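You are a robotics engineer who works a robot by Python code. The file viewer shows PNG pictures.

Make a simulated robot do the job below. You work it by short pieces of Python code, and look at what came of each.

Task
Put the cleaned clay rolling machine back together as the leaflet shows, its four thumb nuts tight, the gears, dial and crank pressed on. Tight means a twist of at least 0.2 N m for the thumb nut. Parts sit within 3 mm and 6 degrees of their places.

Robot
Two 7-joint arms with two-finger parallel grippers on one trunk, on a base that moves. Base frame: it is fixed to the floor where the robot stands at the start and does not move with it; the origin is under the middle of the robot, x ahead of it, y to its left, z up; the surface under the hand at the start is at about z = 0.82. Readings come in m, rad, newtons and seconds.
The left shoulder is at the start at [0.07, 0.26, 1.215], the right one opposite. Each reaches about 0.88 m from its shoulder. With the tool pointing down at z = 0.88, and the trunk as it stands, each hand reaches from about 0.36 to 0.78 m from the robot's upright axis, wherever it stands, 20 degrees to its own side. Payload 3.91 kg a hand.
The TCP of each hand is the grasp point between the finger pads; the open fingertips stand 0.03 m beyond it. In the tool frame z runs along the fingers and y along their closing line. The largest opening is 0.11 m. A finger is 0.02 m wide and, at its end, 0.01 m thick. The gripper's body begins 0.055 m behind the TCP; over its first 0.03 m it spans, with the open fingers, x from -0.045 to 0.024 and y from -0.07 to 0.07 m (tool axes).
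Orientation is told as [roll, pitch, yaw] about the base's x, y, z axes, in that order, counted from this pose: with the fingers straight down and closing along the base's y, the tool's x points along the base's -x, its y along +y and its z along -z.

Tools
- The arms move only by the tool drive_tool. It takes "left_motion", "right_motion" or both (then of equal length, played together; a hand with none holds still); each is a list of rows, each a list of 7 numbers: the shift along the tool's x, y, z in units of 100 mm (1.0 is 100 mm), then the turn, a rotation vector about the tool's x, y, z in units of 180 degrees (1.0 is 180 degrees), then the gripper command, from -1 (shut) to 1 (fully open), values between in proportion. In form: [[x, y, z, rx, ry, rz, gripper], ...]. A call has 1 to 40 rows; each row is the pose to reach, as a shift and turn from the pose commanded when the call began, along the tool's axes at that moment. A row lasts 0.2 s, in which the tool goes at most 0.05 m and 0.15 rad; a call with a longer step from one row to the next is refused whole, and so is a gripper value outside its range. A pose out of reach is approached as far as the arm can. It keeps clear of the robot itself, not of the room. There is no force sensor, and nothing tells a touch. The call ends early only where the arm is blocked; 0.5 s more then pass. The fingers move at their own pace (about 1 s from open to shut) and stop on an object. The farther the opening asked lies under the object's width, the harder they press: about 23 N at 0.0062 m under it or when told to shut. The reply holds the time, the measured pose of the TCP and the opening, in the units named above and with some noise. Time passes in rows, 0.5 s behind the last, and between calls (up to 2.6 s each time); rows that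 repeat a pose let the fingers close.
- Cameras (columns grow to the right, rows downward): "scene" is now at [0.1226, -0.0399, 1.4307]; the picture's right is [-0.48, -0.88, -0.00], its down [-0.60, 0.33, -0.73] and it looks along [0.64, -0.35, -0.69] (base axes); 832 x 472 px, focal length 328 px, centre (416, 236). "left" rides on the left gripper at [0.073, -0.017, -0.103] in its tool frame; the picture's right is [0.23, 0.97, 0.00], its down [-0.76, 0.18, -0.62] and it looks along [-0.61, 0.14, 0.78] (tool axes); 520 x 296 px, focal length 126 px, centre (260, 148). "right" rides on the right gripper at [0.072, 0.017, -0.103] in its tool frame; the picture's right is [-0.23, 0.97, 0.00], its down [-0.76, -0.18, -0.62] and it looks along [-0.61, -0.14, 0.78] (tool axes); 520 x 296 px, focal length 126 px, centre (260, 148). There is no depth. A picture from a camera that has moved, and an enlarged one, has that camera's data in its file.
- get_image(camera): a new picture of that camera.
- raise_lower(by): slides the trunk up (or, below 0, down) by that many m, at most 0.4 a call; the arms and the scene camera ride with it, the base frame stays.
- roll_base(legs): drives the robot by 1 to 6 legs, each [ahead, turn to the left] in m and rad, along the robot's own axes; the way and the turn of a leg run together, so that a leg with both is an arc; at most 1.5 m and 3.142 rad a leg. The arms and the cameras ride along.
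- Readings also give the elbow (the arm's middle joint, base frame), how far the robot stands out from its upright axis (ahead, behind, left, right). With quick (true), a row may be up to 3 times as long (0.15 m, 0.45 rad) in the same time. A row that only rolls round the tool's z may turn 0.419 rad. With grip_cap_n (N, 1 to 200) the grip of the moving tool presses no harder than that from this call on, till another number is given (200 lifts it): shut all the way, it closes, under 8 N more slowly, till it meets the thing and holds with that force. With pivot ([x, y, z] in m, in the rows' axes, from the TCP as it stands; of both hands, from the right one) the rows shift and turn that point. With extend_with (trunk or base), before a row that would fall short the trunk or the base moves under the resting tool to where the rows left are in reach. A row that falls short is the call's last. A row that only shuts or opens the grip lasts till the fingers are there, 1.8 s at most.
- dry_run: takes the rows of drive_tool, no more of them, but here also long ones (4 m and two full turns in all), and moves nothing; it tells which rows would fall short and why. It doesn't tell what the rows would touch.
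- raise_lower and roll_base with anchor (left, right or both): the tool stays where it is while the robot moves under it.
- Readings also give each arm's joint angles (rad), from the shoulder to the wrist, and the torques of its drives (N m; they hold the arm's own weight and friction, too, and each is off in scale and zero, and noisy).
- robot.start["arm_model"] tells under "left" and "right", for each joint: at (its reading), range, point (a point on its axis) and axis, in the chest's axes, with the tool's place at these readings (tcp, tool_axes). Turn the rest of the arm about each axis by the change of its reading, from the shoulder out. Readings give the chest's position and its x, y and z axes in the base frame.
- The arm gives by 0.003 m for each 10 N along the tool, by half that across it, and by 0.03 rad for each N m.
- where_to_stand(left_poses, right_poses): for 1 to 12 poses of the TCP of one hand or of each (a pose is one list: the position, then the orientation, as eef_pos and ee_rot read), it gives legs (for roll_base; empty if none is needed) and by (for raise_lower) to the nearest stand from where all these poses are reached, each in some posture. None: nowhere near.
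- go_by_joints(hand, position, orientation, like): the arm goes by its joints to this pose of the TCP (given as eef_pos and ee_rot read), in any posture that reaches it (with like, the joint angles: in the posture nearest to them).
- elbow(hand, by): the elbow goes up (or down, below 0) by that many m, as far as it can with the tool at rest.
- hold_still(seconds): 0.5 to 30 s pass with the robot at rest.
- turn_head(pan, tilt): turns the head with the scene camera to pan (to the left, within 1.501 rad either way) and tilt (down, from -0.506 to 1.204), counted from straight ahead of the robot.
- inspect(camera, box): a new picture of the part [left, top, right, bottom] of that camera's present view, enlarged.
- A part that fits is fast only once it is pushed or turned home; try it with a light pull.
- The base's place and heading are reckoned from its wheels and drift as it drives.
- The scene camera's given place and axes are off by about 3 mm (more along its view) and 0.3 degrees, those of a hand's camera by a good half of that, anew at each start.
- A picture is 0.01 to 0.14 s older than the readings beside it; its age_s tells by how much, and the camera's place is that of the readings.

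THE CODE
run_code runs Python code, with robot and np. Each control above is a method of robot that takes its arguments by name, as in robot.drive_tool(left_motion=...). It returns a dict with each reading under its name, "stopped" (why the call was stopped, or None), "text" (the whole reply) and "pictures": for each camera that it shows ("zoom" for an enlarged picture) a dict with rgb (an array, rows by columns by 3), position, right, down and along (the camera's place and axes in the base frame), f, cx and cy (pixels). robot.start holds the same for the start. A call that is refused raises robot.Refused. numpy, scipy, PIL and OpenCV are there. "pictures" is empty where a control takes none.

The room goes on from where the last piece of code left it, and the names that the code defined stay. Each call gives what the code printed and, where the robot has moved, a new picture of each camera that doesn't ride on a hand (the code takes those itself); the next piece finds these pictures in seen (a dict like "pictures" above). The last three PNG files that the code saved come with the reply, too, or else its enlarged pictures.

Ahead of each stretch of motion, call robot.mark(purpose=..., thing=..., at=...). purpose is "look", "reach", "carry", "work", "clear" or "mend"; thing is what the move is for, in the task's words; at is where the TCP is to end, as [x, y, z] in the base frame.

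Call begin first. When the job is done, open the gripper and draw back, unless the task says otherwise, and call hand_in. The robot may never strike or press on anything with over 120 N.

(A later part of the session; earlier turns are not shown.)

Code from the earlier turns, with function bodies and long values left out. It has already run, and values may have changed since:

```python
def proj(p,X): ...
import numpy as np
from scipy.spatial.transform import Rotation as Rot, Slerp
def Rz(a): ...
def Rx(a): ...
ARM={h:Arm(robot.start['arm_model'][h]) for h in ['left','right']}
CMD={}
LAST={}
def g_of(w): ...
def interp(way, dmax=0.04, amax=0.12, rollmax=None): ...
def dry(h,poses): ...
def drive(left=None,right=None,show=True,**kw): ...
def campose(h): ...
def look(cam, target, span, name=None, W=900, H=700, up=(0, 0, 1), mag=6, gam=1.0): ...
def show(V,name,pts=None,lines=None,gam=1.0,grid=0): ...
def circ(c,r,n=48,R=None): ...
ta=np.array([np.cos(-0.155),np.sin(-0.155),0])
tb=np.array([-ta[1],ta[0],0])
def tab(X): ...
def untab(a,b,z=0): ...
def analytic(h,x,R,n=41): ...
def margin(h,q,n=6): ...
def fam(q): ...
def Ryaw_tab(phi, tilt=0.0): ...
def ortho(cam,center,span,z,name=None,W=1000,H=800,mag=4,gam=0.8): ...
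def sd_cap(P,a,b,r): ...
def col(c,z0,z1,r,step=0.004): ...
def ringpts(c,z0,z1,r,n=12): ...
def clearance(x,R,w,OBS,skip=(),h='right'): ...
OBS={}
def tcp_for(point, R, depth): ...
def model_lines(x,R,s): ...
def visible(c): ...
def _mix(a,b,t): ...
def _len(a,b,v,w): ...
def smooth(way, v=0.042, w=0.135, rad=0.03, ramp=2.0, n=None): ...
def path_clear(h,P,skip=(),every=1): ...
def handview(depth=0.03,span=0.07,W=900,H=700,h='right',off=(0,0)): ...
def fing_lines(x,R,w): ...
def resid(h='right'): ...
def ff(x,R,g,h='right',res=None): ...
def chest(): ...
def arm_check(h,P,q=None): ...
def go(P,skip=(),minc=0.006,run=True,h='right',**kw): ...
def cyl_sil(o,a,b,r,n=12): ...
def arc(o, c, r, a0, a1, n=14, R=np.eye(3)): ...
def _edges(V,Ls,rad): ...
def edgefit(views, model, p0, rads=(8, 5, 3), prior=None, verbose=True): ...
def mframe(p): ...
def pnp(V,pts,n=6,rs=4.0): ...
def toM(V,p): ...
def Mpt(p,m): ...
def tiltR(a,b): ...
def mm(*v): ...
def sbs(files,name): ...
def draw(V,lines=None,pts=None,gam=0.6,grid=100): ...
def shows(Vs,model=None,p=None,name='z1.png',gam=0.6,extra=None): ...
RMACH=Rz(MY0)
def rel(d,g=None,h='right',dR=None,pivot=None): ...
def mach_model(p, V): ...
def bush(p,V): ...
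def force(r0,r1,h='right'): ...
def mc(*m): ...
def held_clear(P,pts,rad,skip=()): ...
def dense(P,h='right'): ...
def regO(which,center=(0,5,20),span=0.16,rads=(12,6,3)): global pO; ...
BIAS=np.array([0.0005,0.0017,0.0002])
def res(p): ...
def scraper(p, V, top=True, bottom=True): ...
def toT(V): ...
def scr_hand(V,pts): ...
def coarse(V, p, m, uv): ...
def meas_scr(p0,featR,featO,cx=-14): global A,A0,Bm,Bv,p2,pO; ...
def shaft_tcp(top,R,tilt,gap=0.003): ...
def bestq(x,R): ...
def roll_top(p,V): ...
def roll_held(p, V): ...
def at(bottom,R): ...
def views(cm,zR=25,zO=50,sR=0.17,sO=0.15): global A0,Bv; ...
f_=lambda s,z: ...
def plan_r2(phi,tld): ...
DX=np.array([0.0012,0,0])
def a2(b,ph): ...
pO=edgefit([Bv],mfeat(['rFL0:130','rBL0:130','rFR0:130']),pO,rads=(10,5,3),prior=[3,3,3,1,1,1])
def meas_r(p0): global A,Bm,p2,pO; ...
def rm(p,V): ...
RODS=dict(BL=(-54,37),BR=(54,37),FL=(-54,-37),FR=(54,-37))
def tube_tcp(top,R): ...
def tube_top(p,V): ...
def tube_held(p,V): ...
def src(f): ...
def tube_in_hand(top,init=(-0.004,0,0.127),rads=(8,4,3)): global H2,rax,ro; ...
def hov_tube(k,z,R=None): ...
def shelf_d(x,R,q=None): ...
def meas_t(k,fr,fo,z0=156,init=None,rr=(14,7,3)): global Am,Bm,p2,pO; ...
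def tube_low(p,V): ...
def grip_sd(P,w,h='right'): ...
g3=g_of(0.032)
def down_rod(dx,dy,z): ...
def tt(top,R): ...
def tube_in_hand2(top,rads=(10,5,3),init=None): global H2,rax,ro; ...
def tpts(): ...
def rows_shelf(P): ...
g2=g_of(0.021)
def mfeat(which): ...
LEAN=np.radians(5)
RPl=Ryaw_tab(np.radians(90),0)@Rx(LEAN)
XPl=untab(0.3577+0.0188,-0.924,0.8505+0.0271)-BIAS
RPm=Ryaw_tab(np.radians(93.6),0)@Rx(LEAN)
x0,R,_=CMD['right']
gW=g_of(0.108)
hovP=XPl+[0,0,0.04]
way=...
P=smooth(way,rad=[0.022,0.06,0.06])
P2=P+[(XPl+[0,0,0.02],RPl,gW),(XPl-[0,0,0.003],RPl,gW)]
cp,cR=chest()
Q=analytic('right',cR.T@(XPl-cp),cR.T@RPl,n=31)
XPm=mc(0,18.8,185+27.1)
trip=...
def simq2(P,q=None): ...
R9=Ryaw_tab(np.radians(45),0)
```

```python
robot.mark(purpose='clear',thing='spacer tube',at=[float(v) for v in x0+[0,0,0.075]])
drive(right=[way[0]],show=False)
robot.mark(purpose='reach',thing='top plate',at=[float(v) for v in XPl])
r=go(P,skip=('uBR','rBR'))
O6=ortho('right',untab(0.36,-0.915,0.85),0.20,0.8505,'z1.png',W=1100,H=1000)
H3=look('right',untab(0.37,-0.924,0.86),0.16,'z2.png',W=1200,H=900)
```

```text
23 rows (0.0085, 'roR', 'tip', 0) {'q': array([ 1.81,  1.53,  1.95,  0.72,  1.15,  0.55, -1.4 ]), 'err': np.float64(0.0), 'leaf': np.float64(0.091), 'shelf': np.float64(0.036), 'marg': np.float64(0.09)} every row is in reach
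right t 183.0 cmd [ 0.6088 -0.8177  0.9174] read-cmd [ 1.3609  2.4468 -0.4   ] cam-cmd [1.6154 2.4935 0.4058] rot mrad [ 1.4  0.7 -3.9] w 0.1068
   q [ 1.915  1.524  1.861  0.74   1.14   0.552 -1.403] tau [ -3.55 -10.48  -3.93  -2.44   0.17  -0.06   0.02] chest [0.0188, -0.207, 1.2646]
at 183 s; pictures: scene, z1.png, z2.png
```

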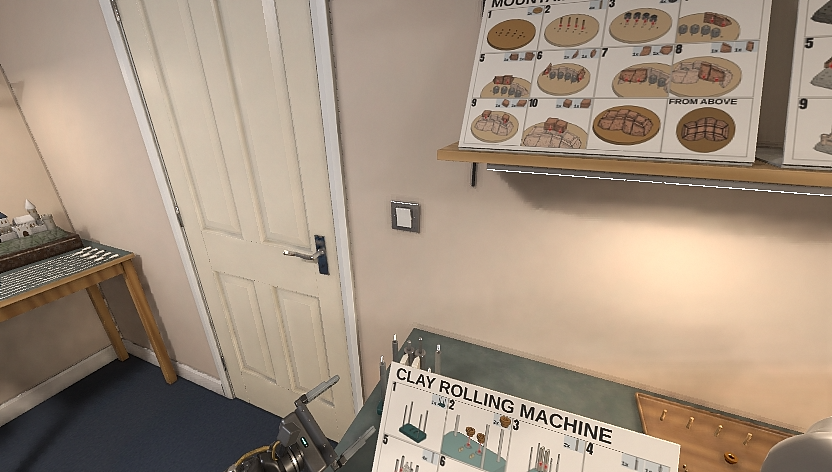

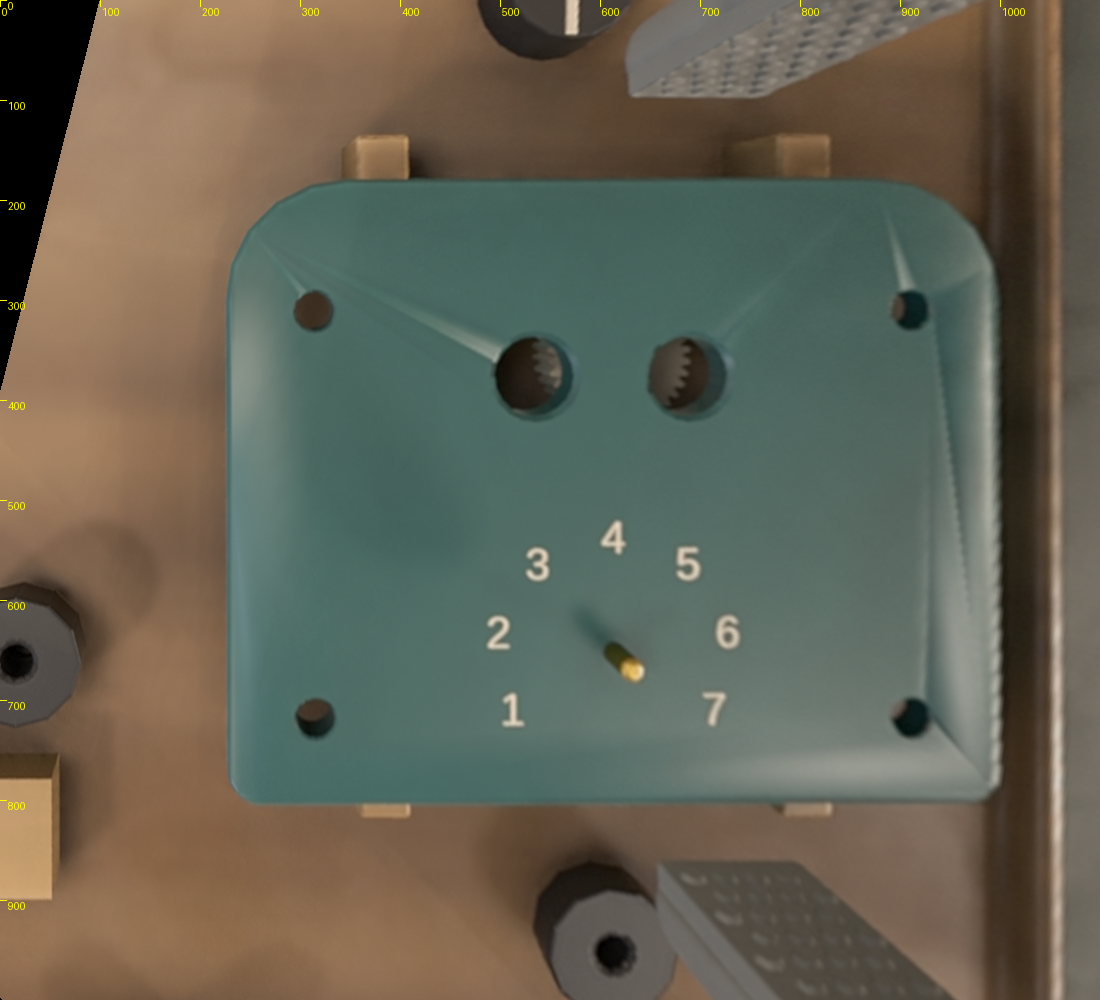

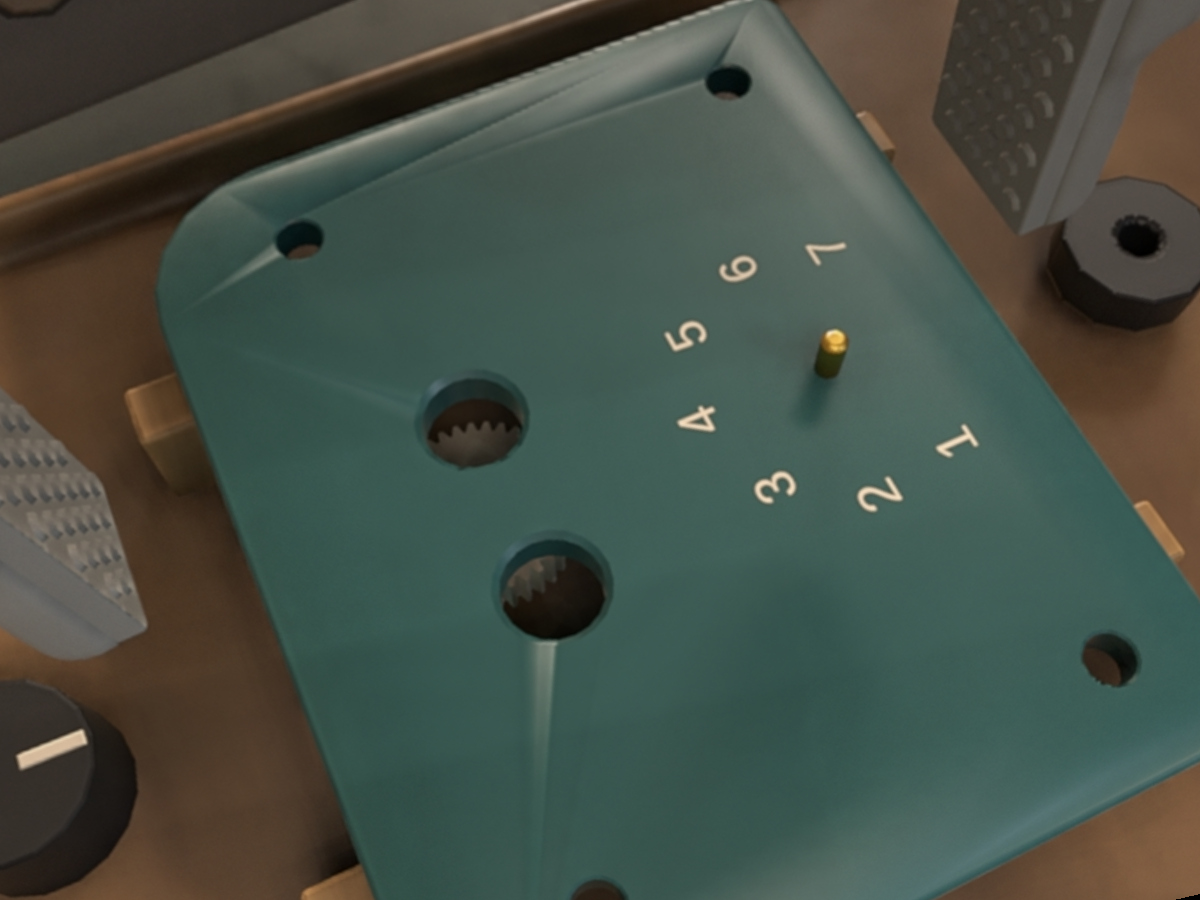

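```python
H3=look('right',untab(0.36,-0.915,0.85),0.21,W=1400,H=1200,up=-CMD['right'][1][:,0]); H3['x'],H3['R'],_=campose('right')
RTAB=np.c_[-tb,ta,[0,0,1]] if len(ta)==3 else None
print(ta,tb)
def pframe(p,R0): return mm(*p[:3]),R0@Rot.from_rotvec(np.array(p[3:6])*1e-3).as_matrix()
def mk_plate(R0,hs=('BL','BR','FL','FR','L','R')):
    def model(p,V):
        c,R=pframe(p,R0); Ls=[]
        for k in hs:
            if k in RODS: Ls.append(arc(V['position'],c+R@mm(*RODS[k],0),.0035,0,340,18,R))
            else: Ls.append(arc(V['position'],c+R@mm(-14 if k=='L' else 14,25,0),.008,100,260,12,R))
        return Ls
    return model
pl=mk_plate(RTAB)
pp=edgefit([H3],pl,[*(untab(0.3575,-0.9265,0.8505)*1e3),0,0,0],rads=(14,7,3),prior=[5,5,3,5,5,20])
c,R=pframe(pp,RTAB); print(tab(c))
ext=lambda V:[c+np.array([R@mm(x_,60,0) for x_ in (-50,50)]),c+np.array([R@mm(x_,-52,0) for x_ in (-60,60)])]+cyl_sil(V['position'],c+R@mm(0,-25,0),c+R@mm(0,-25,9),.002,2)+[circ(c+R@mm(0,-25,9),.002),circ(c+R@mm(14,25,-6),.007),circ(c+R@mm(54,37,-6),.0035)]+[H3['x']+np.array([[-.01,s*0.1068/2,.03],[.01,s*0.1068/2,.03],[.01,s*0.1068/2,0]])@H3['R'].T for s in (-1,1)]
shows([H3],pl,pp,extra=ext)
```

```text
[ 0.988  -0.1544  0.    ] [0.1544 0.988  0.    ]
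fit [ 590.19 -815.35  850.69    0.83   -1.59    2.41] n 90 med px 0.42 in 1.0
[ 0.3575 -0.9263  0.8507]
at 183 s; pictures: z1.png
```

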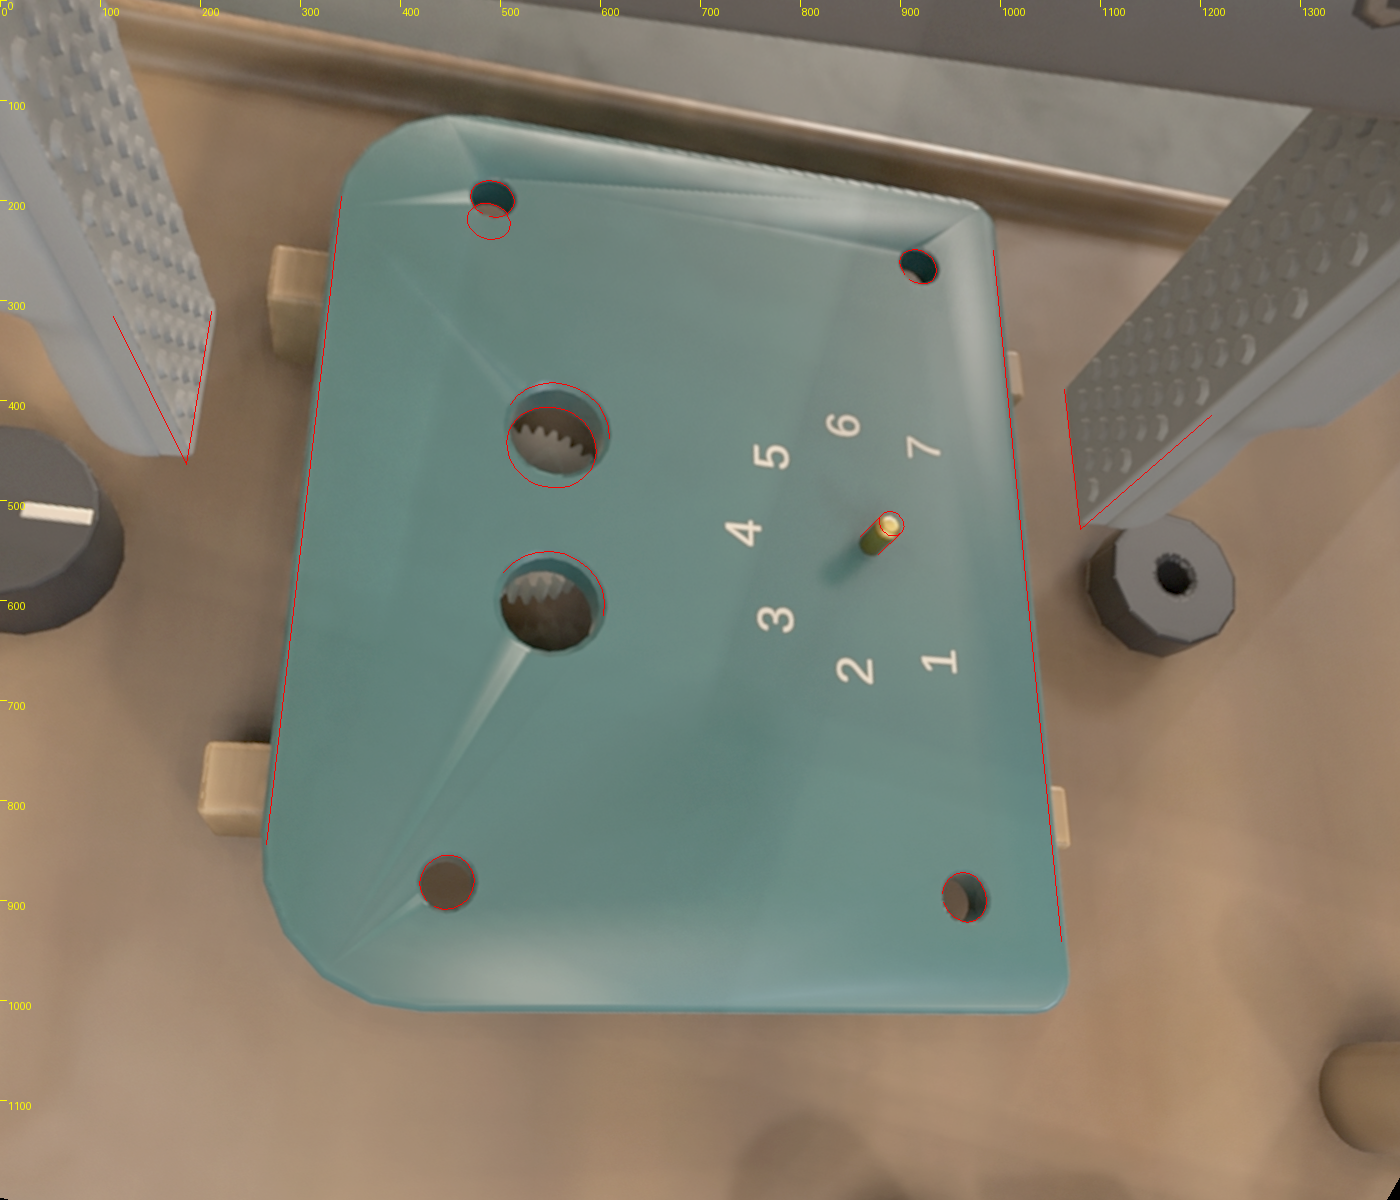

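```python
LEAN=np.radians(7); PLT=mm(0,19.95,26.6)
Rpl_cam=RTAB@Rz(pp[5]*1e-3); RHP=RTAB.T@Ryaw_tab(np.radians(90),0)@Rx(LEAN)   # hand axes in plate axes
Xd=c+Rpl_cam@PLT+H3['R']@DX*0.7-(H3['x']-CMD['right'][0]); Rd=Rz(0.003)@Rpl_cam@RHP
print(tab(Xd),tab(CMD['right'][0]))
gW=g_of(0.106)
P=smooth([CMD['right'],(Xd+[0,0,0.012],Rd,gW),(Xd,Rd,gW)],v=0.015,rad=0.005)
OBS['plate0']=OBS.pop('plate')
r0=dict(LAST); r=go(P,skip=('plate0',)); print(force(r0,r))
def plate_in_hand(hs=('BL','BR','FL','FR','L','R'),rads=(14,7,3),guess=None,w=None):
    global H3,PH
    x,R,_=campose('right'); cg,Rg=guess or (x-R@RHP.T@PLT,R@RHP.T)
    H3=look('right',cg+Rg@mm(-12,2,0),0.19,W=1400,H=1300,up=-R[:,0]); H3['x'],H3['R'],_=campose('right')
    m=mk_plate(Rg,hs); p=edgefit([H3],m,[*(cg*1e3),0,0,0],rads=rads,prior=[5,5,3,10,10,20]); c,R=pframe(p,Rg); w=w or LAST['right_gripper_width']
    shows([H3],m,p,extra=lambda V:[c+np.array([R@mm(x_,60.7,0) for x_ in (-50,50)])]+[H3['x']+np.array([[-.01,s*w/2,.03],[.01,s*w/2,.03],[.01,s*w/2,0]])@H3['R'].T for s in (-1,1)])
    PH=(H3['R'].T@(c-H3['x']),H3['R'].T@R)
    print('TCP in plate',R.T@(H3['x']-c)*1e3,'rot err',np.round(Rot.from_matrix(R.T@H3['R']@RHP.T).as_rotvec()*1e3,1),'tips',[np.round(R.T@(H3['x']+H3['R']@np.array([0,s*w/2,.03])-c)*1e3,1) for s in (-1,1)],'plate tilt',np.round(RTAB.T@R[:,2]*1e3,1))
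plate_in_hand()
```

```text
[ 0.3762 -0.9281  0.8769] [ 0.3763 -0.9258  0.9174]
5 rows (0.1439, 'wall', 'drum', 4) {'q': array([ 2.05,  1.59,  2.03,  0.73,  0.81,  0.76, -1.64]), 'err': np.float64(0.0), 'leaf': np.float64(0.146), 'shelf': np.float64(0.14), 'marg': np.float64(0.35)} every row is in reach
right t 184.4 cmd [ 0.6084 -0.8201  0.8769] read-cmd [ 1.5752  2.9514 -1.0825] cam-cmd [3.3606 4.5812 0.5467] rot mrad [ 3.4 -2.1  0.1] w 0.1068
   q [ 2.046  1.58   2.035  0.747  0.813  0.75  -1.642] tau [ -3.94 -12.86  -3.15  -3.45   0.06  -0.09   0.  ] chest [0.0188, -0.2067, 1.2646]
(array([0. , 1.5, 4.7]), array([-0.09, -0.05,  0.01]))
fit [ 591.12 -814.59  849.44   -6.9    -3.32    2.89] n 77 med px 0.7 in 0.86
TCP in plate [-2.1585 20.425  28.1015] rot err [ 6.9  3.3 -2.9] tips [array([ -2.4, -36.1,   4.4]), array([-2.1, 70. , -7.8])] plate tilt [   0.3    5.4 1000. ]
at 184 s; pictures: scene, z1.png
```

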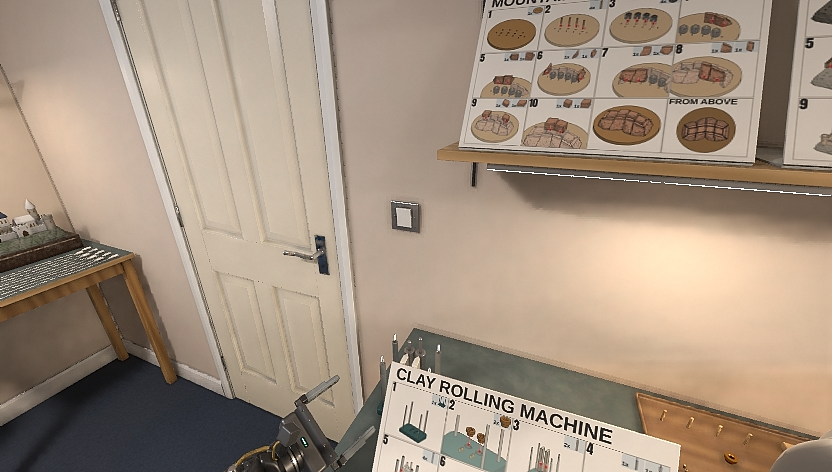

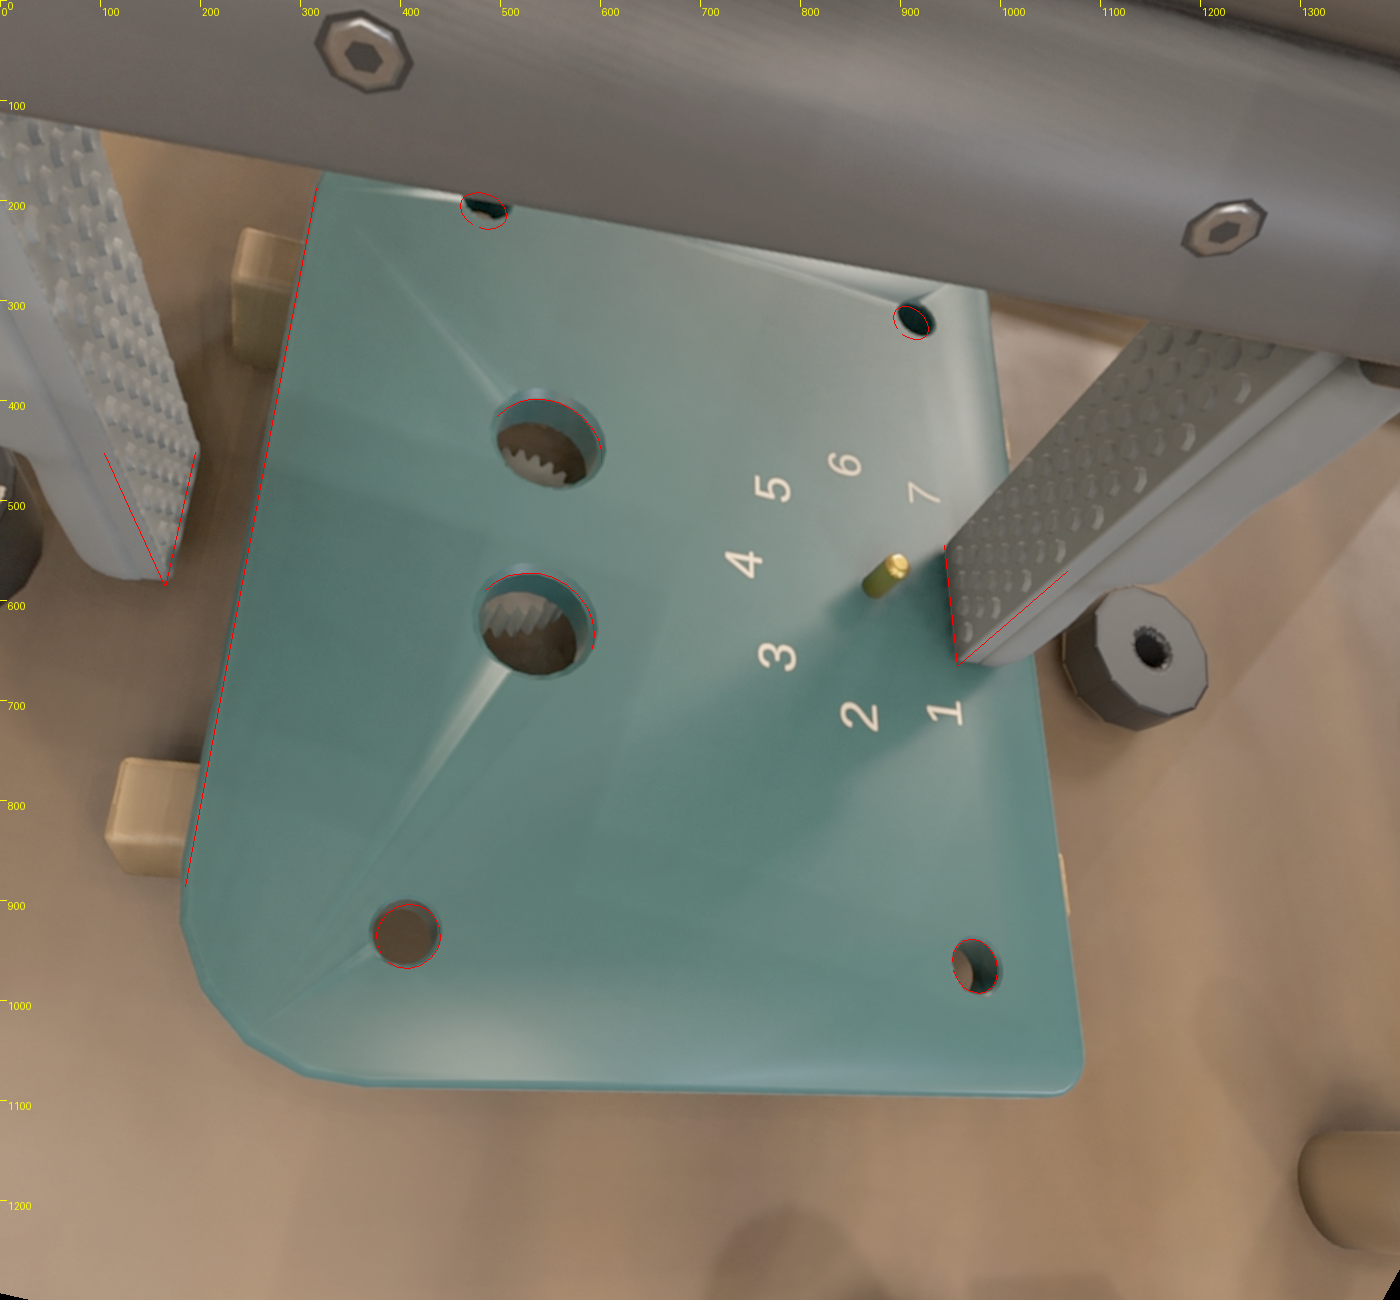

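```python
x0,R0_,_=CMD['right']; r0=dict(LAST)
r=drive(right=[(x0,R0_,-1)]); print(force(r0,r))
x,R,_=campose('right'); cg=x-R@RHP.T@(PLT+mm(-1,0.3,0))
plate_in_hand(hs=('BL','FL','FR','L','R'),rads=(7,4,3),guess=(cg,R@RHP.T))
```

```text
right t 185.4 cmd [ 0.6084 -0.8201  0.8769] read-cmd [0.9752 3.7514 0.5175] cam-cmd [1.7257 3.0002 1.827 ] rot mrad [ 3.2 -0.5 -1. ] w 0.0887
   q [ 2.046  1.583  2.033  0.74   0.817  0.757 -1.637] tau [ -3.15 -12.47  -2.53  -2.99   0.34  -0.63   0.08] chest [0.0186, -0.2068, 1.2632]
(array([-0.8,  1.5, -4.7]), array([ 0.09,  0.02, -0.06]))
fit [ 589.2  -815.05  851.63    8.28   -8.01    1.24] n 75 med px 0.46 in 1.0
TCP in plate [-1.0073 21.2397 26.9058] rot err [-8.3  8.  -1.2] tips [array([ -1.3, -26.6,   2.9]), array([-1.2, 61.3, -8.6])] plate tilt [  -4.8   -8.3 1000. ]
at 185 s; pictures: scene, z1.png
```

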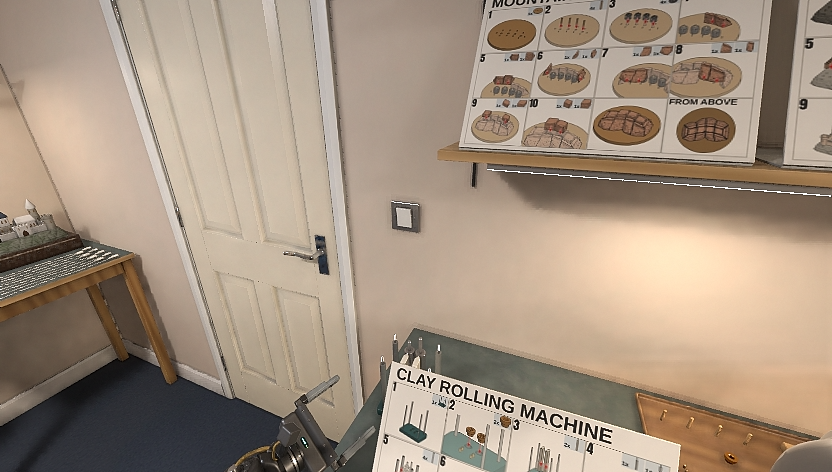

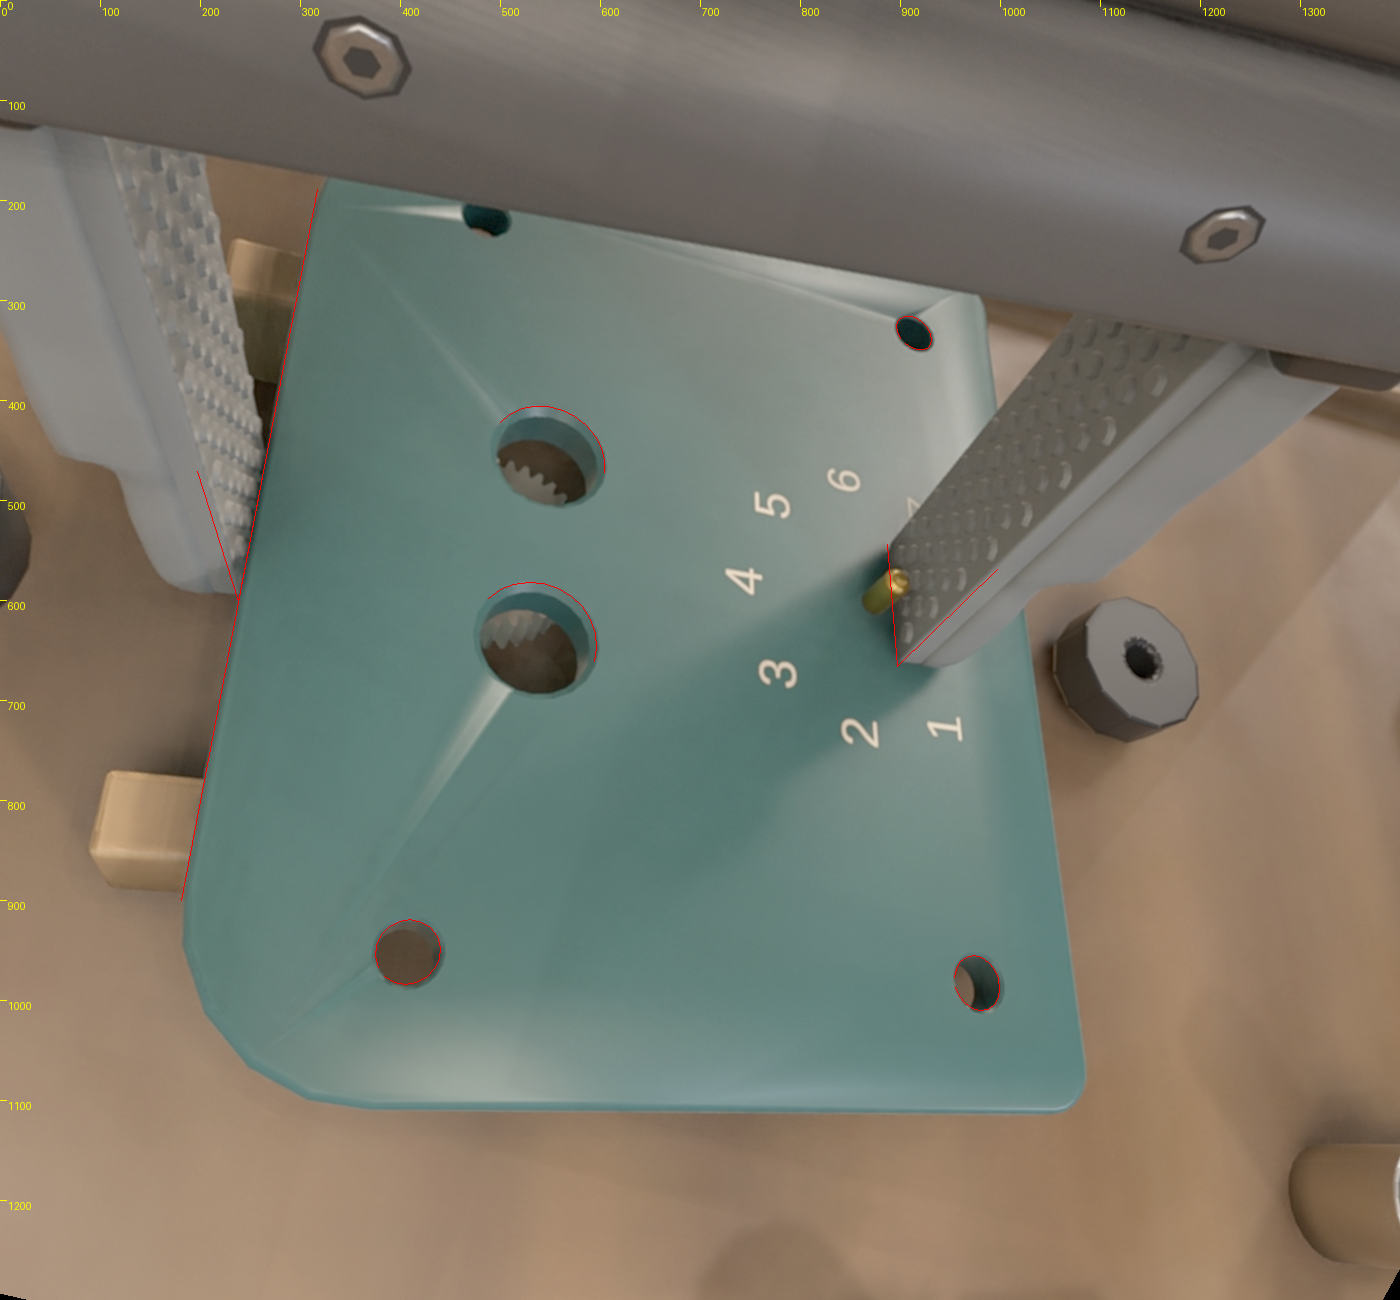

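```python
r0=dict(LAST); PH0=PH
robot.mark(purpose='carry',thing='top plate',at=[float(v) for v in mc(0,20,160)])
P=[(x0+[0,0,z],R0_,-1) for z in (0.002,0.007,0.015,0.022,0.025)]
r=drive(right=P); print(force(r0,r))
x,R,_=campose('right')
plate_in_hand(hs=('BL','FL','FR','L','R'),rads=(10,5,3),guess=(x+R@PH0[0],R@PH0[1]))
```

```text
right t 187.5 cmd [ 0.6084 -0.8201  0.9019] read-cmd [ 1.2752  3.2514 -1.0825] cam-cmd [ 2.2486  1.7541 -0.0628] rot mrad [ 5.  -2.3 -0.4] w 0.0887
   q [ 1.958  1.562  1.955  0.702  1.03   0.684 -1.473] tau [ -4.2  -11.63  -3.77  -3.64   0.32   0.2    0.1 ] chest [0.02, -0.2082, 1.2645]
(array([ 0.4, -3.2,  6. ]), array([-0.03,  0.02, -0.02]))
fit [ 589.82 -816.23  874.78    3.23   -1.91    0.84] n 75 med px 0.34 in 1.0
TCP in plate [-0.9013 21.2839 26.7713] rot err [-11.5   9.9  -2.1] tips [array([ -1.2, -26.7,   3. ]), array([-1.2, 61.2, -8.9])] plate tilt [ -4.6 -13.  999.9]
at 188 s; pictures: scene, z1.png
```

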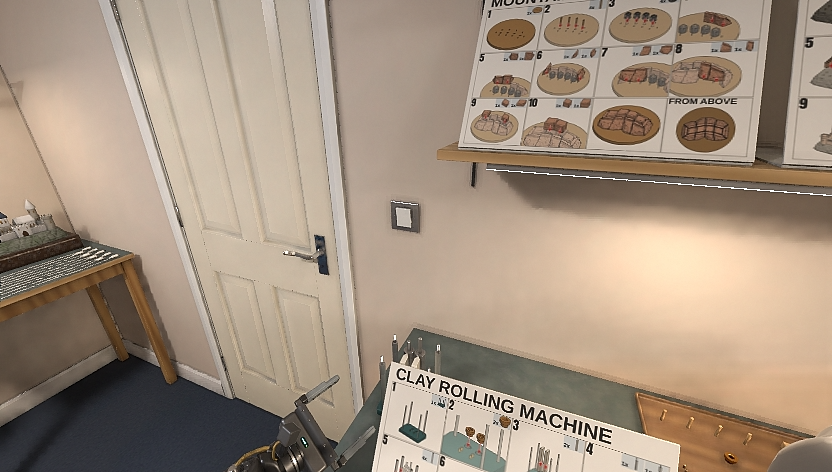

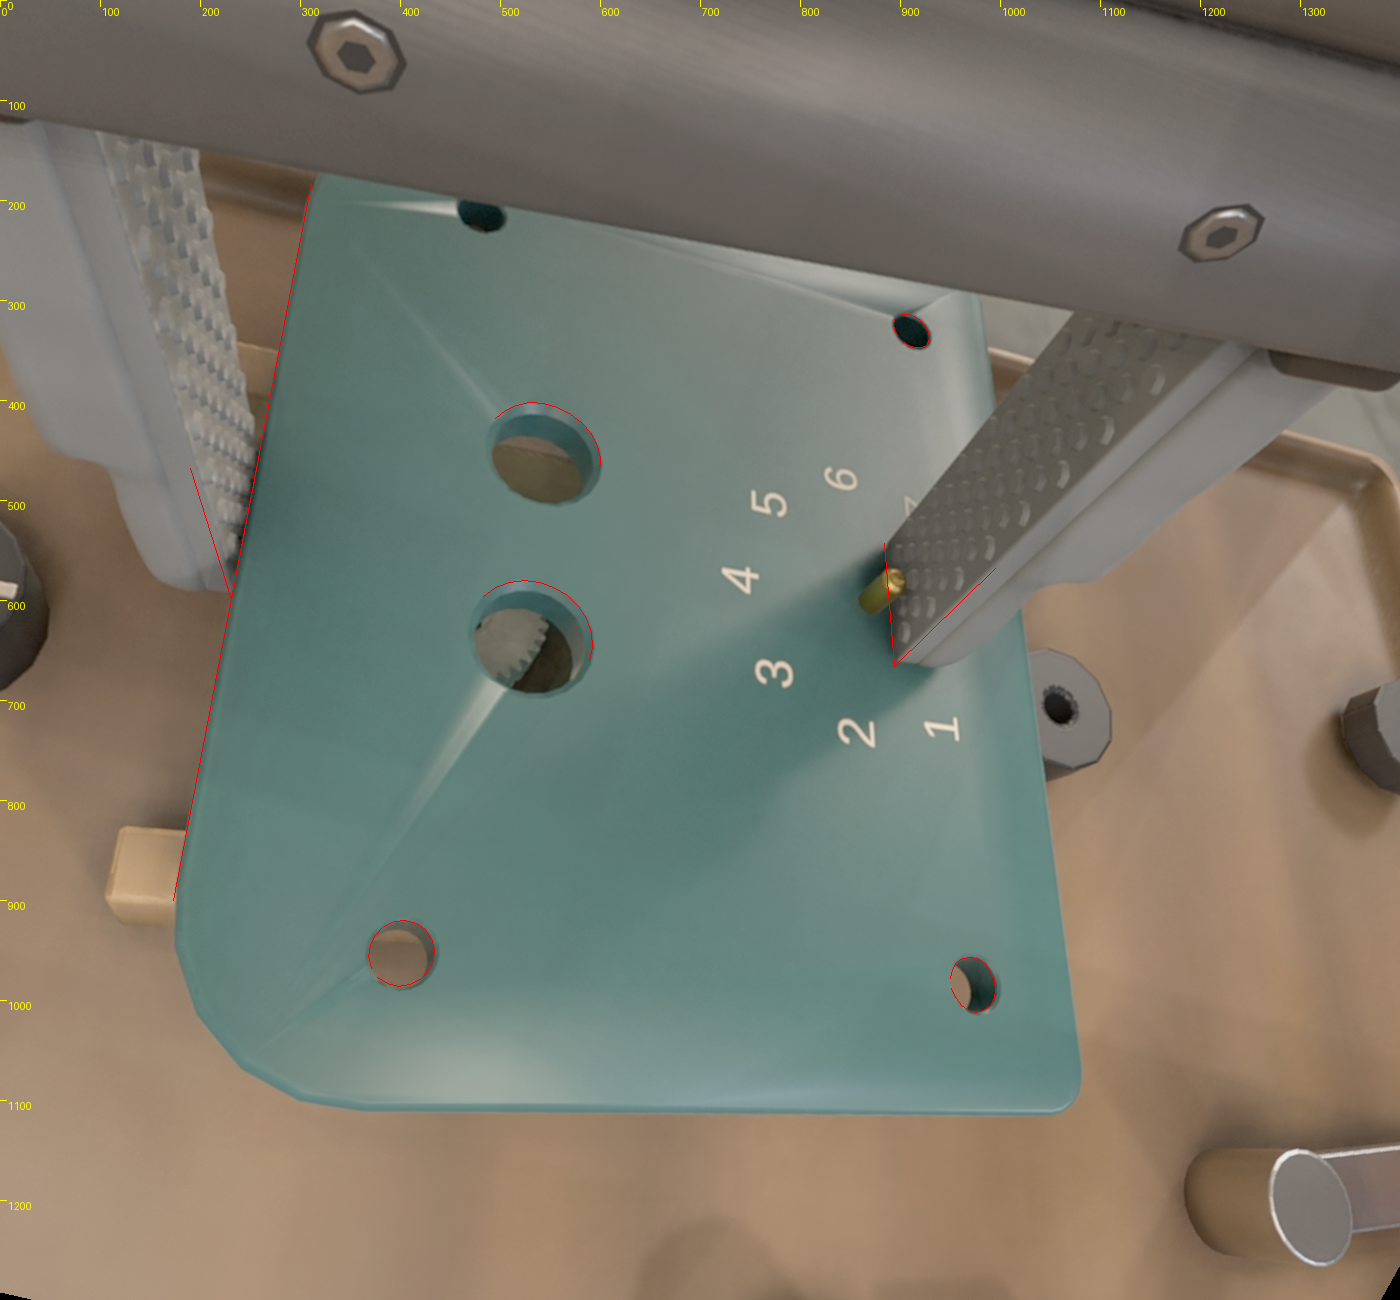

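```python
PLT2=mm(0.0,21.0,26.8)   # TCP in plate axes (true)
RPm=RMACH@RHP
def plate_tcp(ztop,d=(0,0)): return mc(d[0],d[1],ztop)+RMACH@PLT2
ppts=[RHP.T@(mm(x_,y,-3)-PLT2) for x_ in np.linspace(-67,67,20) for y in np.linspace(-49,58,16)]
Xh=plate_tcp(163,(0,0.8)); Xa=plate_tcp(185,(0,0.8)); R0_=CMD['right'][1]
way=[CMD['right'],(untab(0.372,-0.88,0.95),R0_,-1),(untab(0.358,-0.33,Xa[2]),RPm,-1),(Xa,RPm,-1),(Xh,RPm,-1)]
P=smooth(way,v=0.036,rad=[0.04,0.08,0.006],ramp=3)
print(held_clear(dense(P)[:-4],ppts,0.003,skip=('plate0',)),[np.round(RMACH.T@(p_[0]-Xh)*1e3,1).tolist() for p_ in P[-6:]])
print(bestq(Xa,RPm),shelf_d(Xa,RPm)[0]); go(P,skip=('plate0',),run=False)
```

```text
(0.0088, 'roR', 121) [[102.0, -7.5, 22.0], [67.2, -4.9, 22.0], [32.5, -2.4, 22.0], [3.6, -0.3, 21.6], [0.0, 0.0, 5.8], [0.0, 0.0, 0.0]]
(np.float64(0.21), array([ 1.89, -0.01,  2.3 ,  1.  ,  1.26,  0.65, -0.04])) 0.031
28 rows (0.0, 'roR', 'tip', 26) {'q': array([ 1.83, -0.03,  2.23,  0.97,  1.3 ,  0.58, -0.01]), 'err': np.float64(0.0), 'leaf': np.float64(0.131), 'shelf': np.float64(0.026), 'marg': np.float64(0.12)} every row is in reach
NOT RUN
at 188 s; pictures: scene
```

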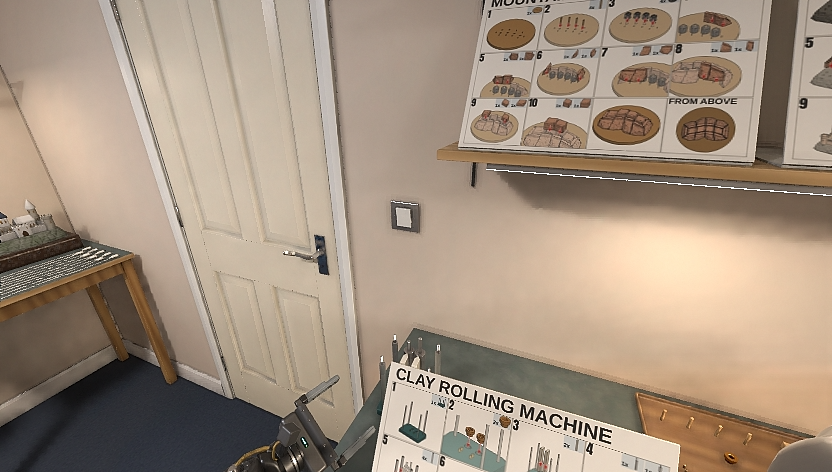

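```python
def go2(P,skip=(),minc=0.005,run=True,w=None,**kw):
    w=LAST['right_gripper_width'] if w is None else w
    c=path_clear('right',[(x,R,max(g,g_of(w)) if g<=-0.999 else g) for x,R,g in dense(P)],skip); a=arm_check('right',P); t=dry('right',P) if len(P)<=40 else 'too long'
    print(len(P),'rows',c,a,t[:200])
    if run and 'every' in t and c[0]>minc and a['leaf']>0.015 and a['shelf']>0.015: return drive(right=P,**kw)
    print('NOT RUN')
Xa2=plate_tcp(182,(0,0.8))
way=[CMD['right'],(untab(0.372,-0.88,0.95),R0_,-1),(untab(0.358,-0.33,Xa[2]),RPm,-1),(Xa+RMACH@mm(20,0,0),RPm,-1),(Xa2,RPm,-1)]
P=smooth(way,v=0.038,rad=[0.04,0.08,0.008],ramp=3)+[(plate_tcp(z,(0,0.8)),RPm,-1) for z in (177,170,165,163)]
print([np.round(RMACH.T@(p_[0]-Xh)*1e3,1).tolist() for p_ in P[-8:]])
r=go2(P,skip=('plate0',))
x,R,_=campose('right'); PH1=PH
plate_in_hand(hs=('FL','FR','L'),rads=(7,4,3),guess=(x+R@PH1[0],R@PH1[1]))
Bv=look('left',Mpt(pO,(0,0,150)),0.19,W=1500,H=700); show(Bv,'z2.png',gam=0.7,grid=100)
```

```text
[[55.3, -2.8, 22.0], [24.5, -0.4, 21.9], [6.1, -0.0, 19.9], [0.0, 0.0, 19.0], [0.0, 0.0, 14.0], [0.0, 0.0, 7.0], [0.0, 0.0, 2.0], [0.0, 0.0, 0.0]]
30 rows (0.0314, 'rBR', 'tip', 106) {'q': array([ 1.83, -0.03,  2.23,  0.97,  1.3 ,  0.58, -0.01]), 'err': np.float64(0.0), 'leaf': np.float64(0.131), 'shelf': np.float64(0.025), 'marg': np.float64(0.12)} every row is in reach
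right t 194.5 cmd [ 0.7201 -0.0022  1.0263] read-cmd [1.0704 2.6714 0.4615] cam-cmd [-0.068   3.0079  0.7151] rot mrad [ 3.6 -1.  -1.6] w 0.0887
   q [ 1.873 -0.009  2.354  1.028  1.169  0.66  -0.101] tau [28.19 -1.51 -3.98 -4.24  0.66 -0.06  0.06] chest [0.0209, -0.2063, 1.264]
fit [ 699.06    1.66 1000.02    1.82   -0.04    0.86] n 48 med px 0.2 in 1.0
TCP in plate [-0.913  21.3635 26.7394] rot err [-13.3  10.   -3. ] tips [array([ -1.3, -26.6,   3. ]), array([-1.1, 61.3, -9. ])] plate tilt [ -5.4 -14.3 999.9]
at 195 s; pictures: scene, z1.png, z2.png
```

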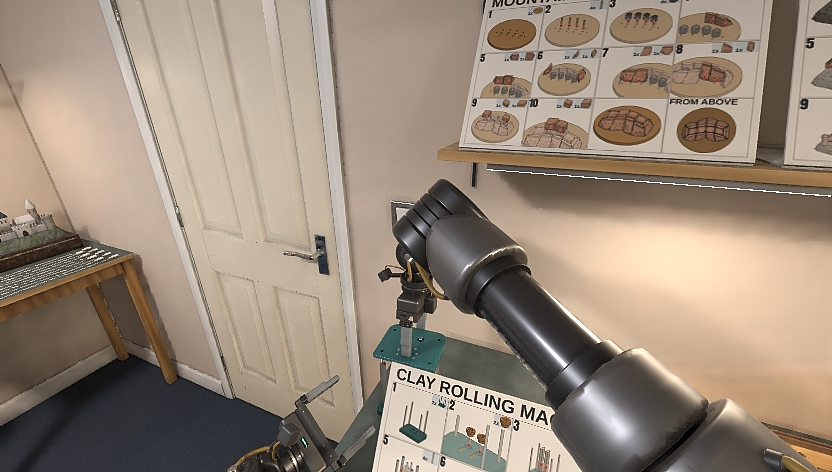

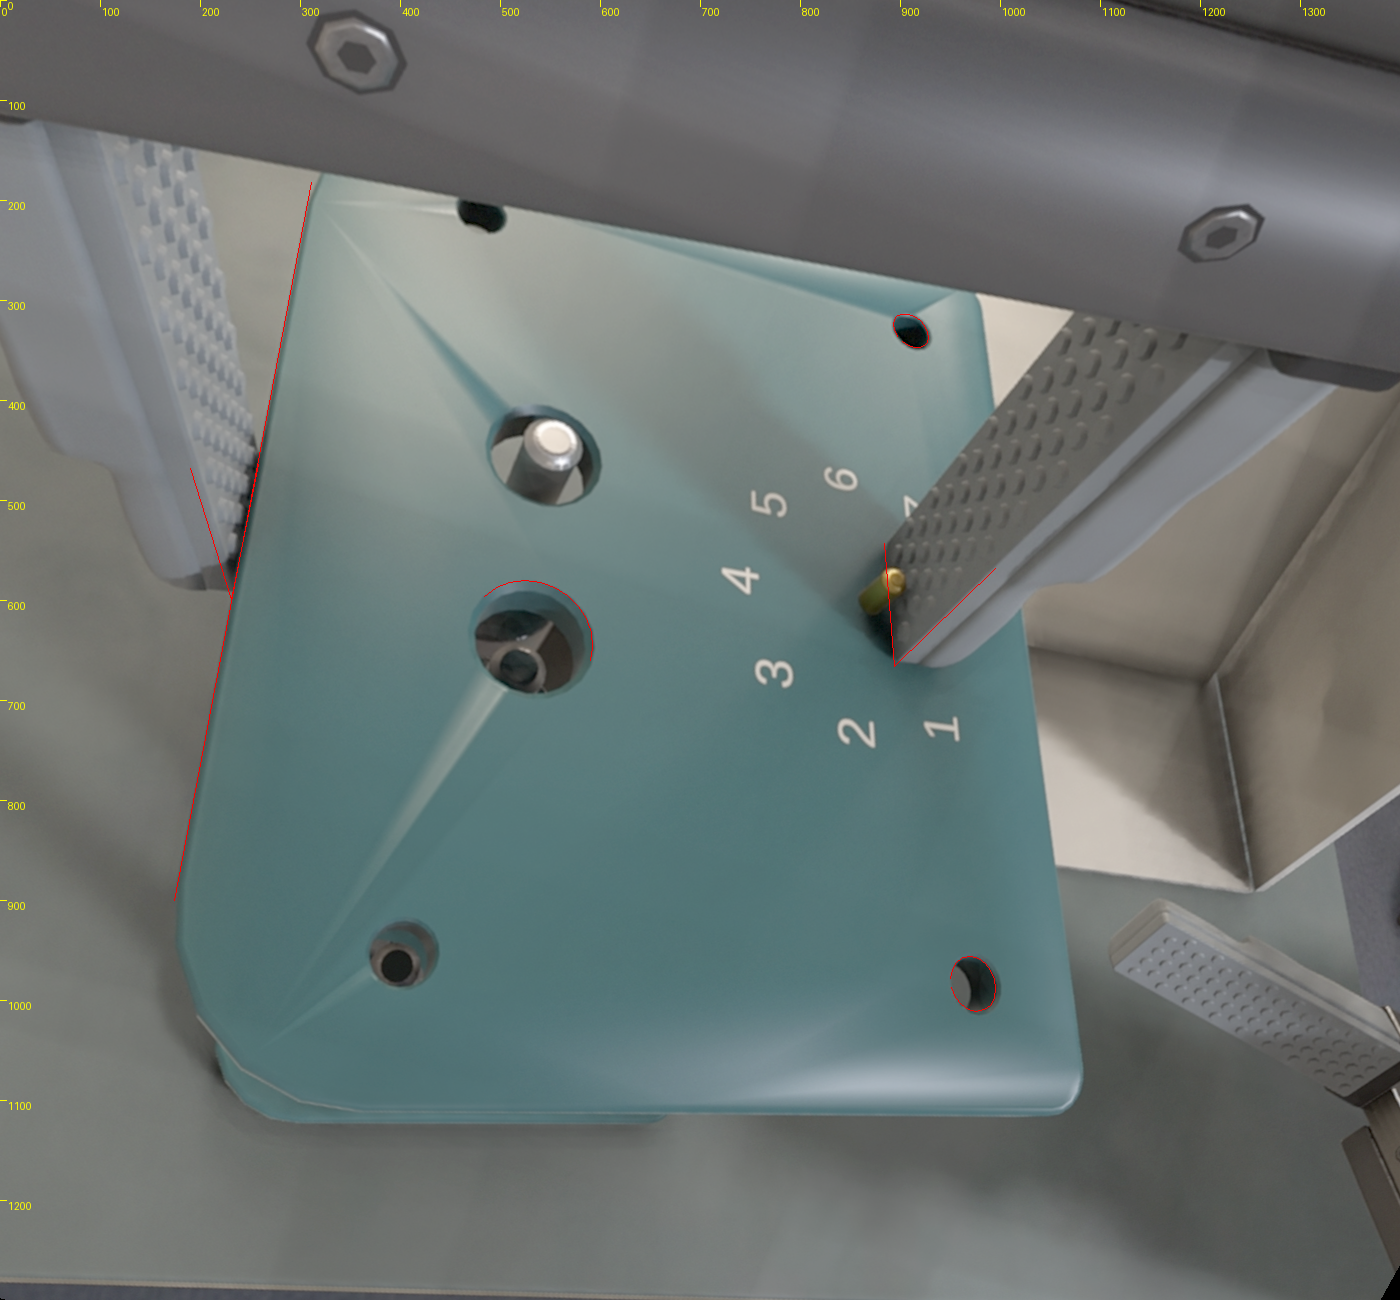

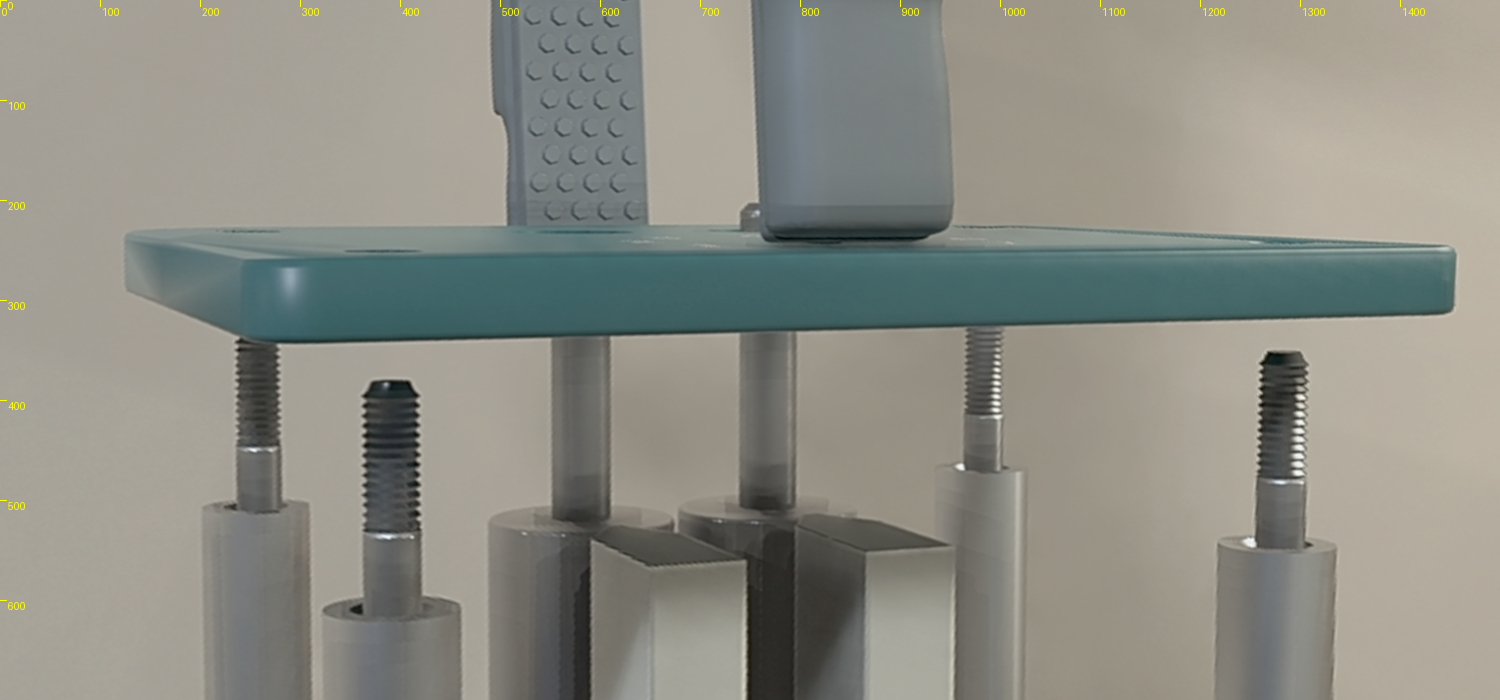

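```python
_mf4=mfeat
def mfeat(which):
    base=_mf4([w for w in which if w[0] not in 'q'])
    def model(p,V):
        c,R=mframe(p); Ls=base(p,V); o=V['position']
        for w in which:
            if w[0]=='q': Ls.append(arc(o,c+R@mm(*RODS[w[1:3]],151.5),0.002,130,230,4,R))
        return Ls
    return model
fo=['uFL112:125','uFR112:125','uBL105:125','rFL129:134','rFR129:134','rBL129:134','rBR129:134']
pO=edgefit([Bv],mfeat(fo),pO,rads=(14,6,3),prior=[3,3,.3,.3,.3,.3]); Bm=toM(Bv,pO)
def zof(V,m,v):
    zs=np.linspace(100,200,1001); uv=proj(V,np.c_[np.full(1001,m[0]),np.full(1001,m[1]),zs]*1e-3); i=np.argmin(abs(uv[:,1]-v)); return round(zs[i],2),np.round(uv[i,0],1)
print(Bm['position']*1e3)
print('tips',zof(Bm,(-54,-37),381),zof(Bm,(54,-37),352),'tube tops',zof(Bm,(-54,-37),609),zof(Bm,(54,-37),543),zof(Bm,(-54,37),506),zof(Bm,(54,37),467))
print('holes',zof(Bm,(-54,-37),250),zof(Bm,(-54,37),231),zof(Bm,(54,-37),242),zof(Bm,(54,37),227))
print('front edge bottom',zof(Bm,(-60,-52),342),zof(Bm,(60,-52),315),'top',zof(Bm,(-60,-52),259),zof(Bm,(60,-52),247),'left back bottom',zof(Bm,(-70,45),291),zof(Bm,(-70,45),233))
shows([Bm],extra=lambda V:[circ(mm(*v,163.5),.0035) for v in RODS.values()]+[l for v in RODS.values() for l in cyl_sil(V['position'],mm(*v,120),mm(*v,165),.003,2)],name='z2.png')
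```

```text
fit [ 0.45  1.11 -2.73  0.99  2.67  0.38] n 155 med px 0.74 in 1.0
[-106.8739 -256.7809  172.9887]
tips (np.float64(151.5), np.float64(390.1)) (np.float64(151.2), np.float64(1281.0)) tube tops (np.float64(128.3), np.float64(392.6)) (np.float64(128.2), np.float64(1276.9)) (np.float64(128.4), np.float64(258.7)) (np.float64(128.1), np.float64(980.4))
holes (np.float64(164.7), np.float64(388.7)) (np.float64(164.6), np.float64(254.3)) (np.float64(164.4), np.float64(1283.4)) (np.float64(164.3), np.float64(983.0))
front edge bottom (np.float64(156.7), np.float64(364.4)) (np.float64(156.4), np.float64(1405.4)) top (np.float64(164.5), np.float64(363.4)) (np.float64(164.2), np.float64(1407.2)) left back bottom (np.float64(156.7), np.float64(121.6)) (np.float64(164.3), np.float64(120.4))
at 195 s; pictures: z2.png
```

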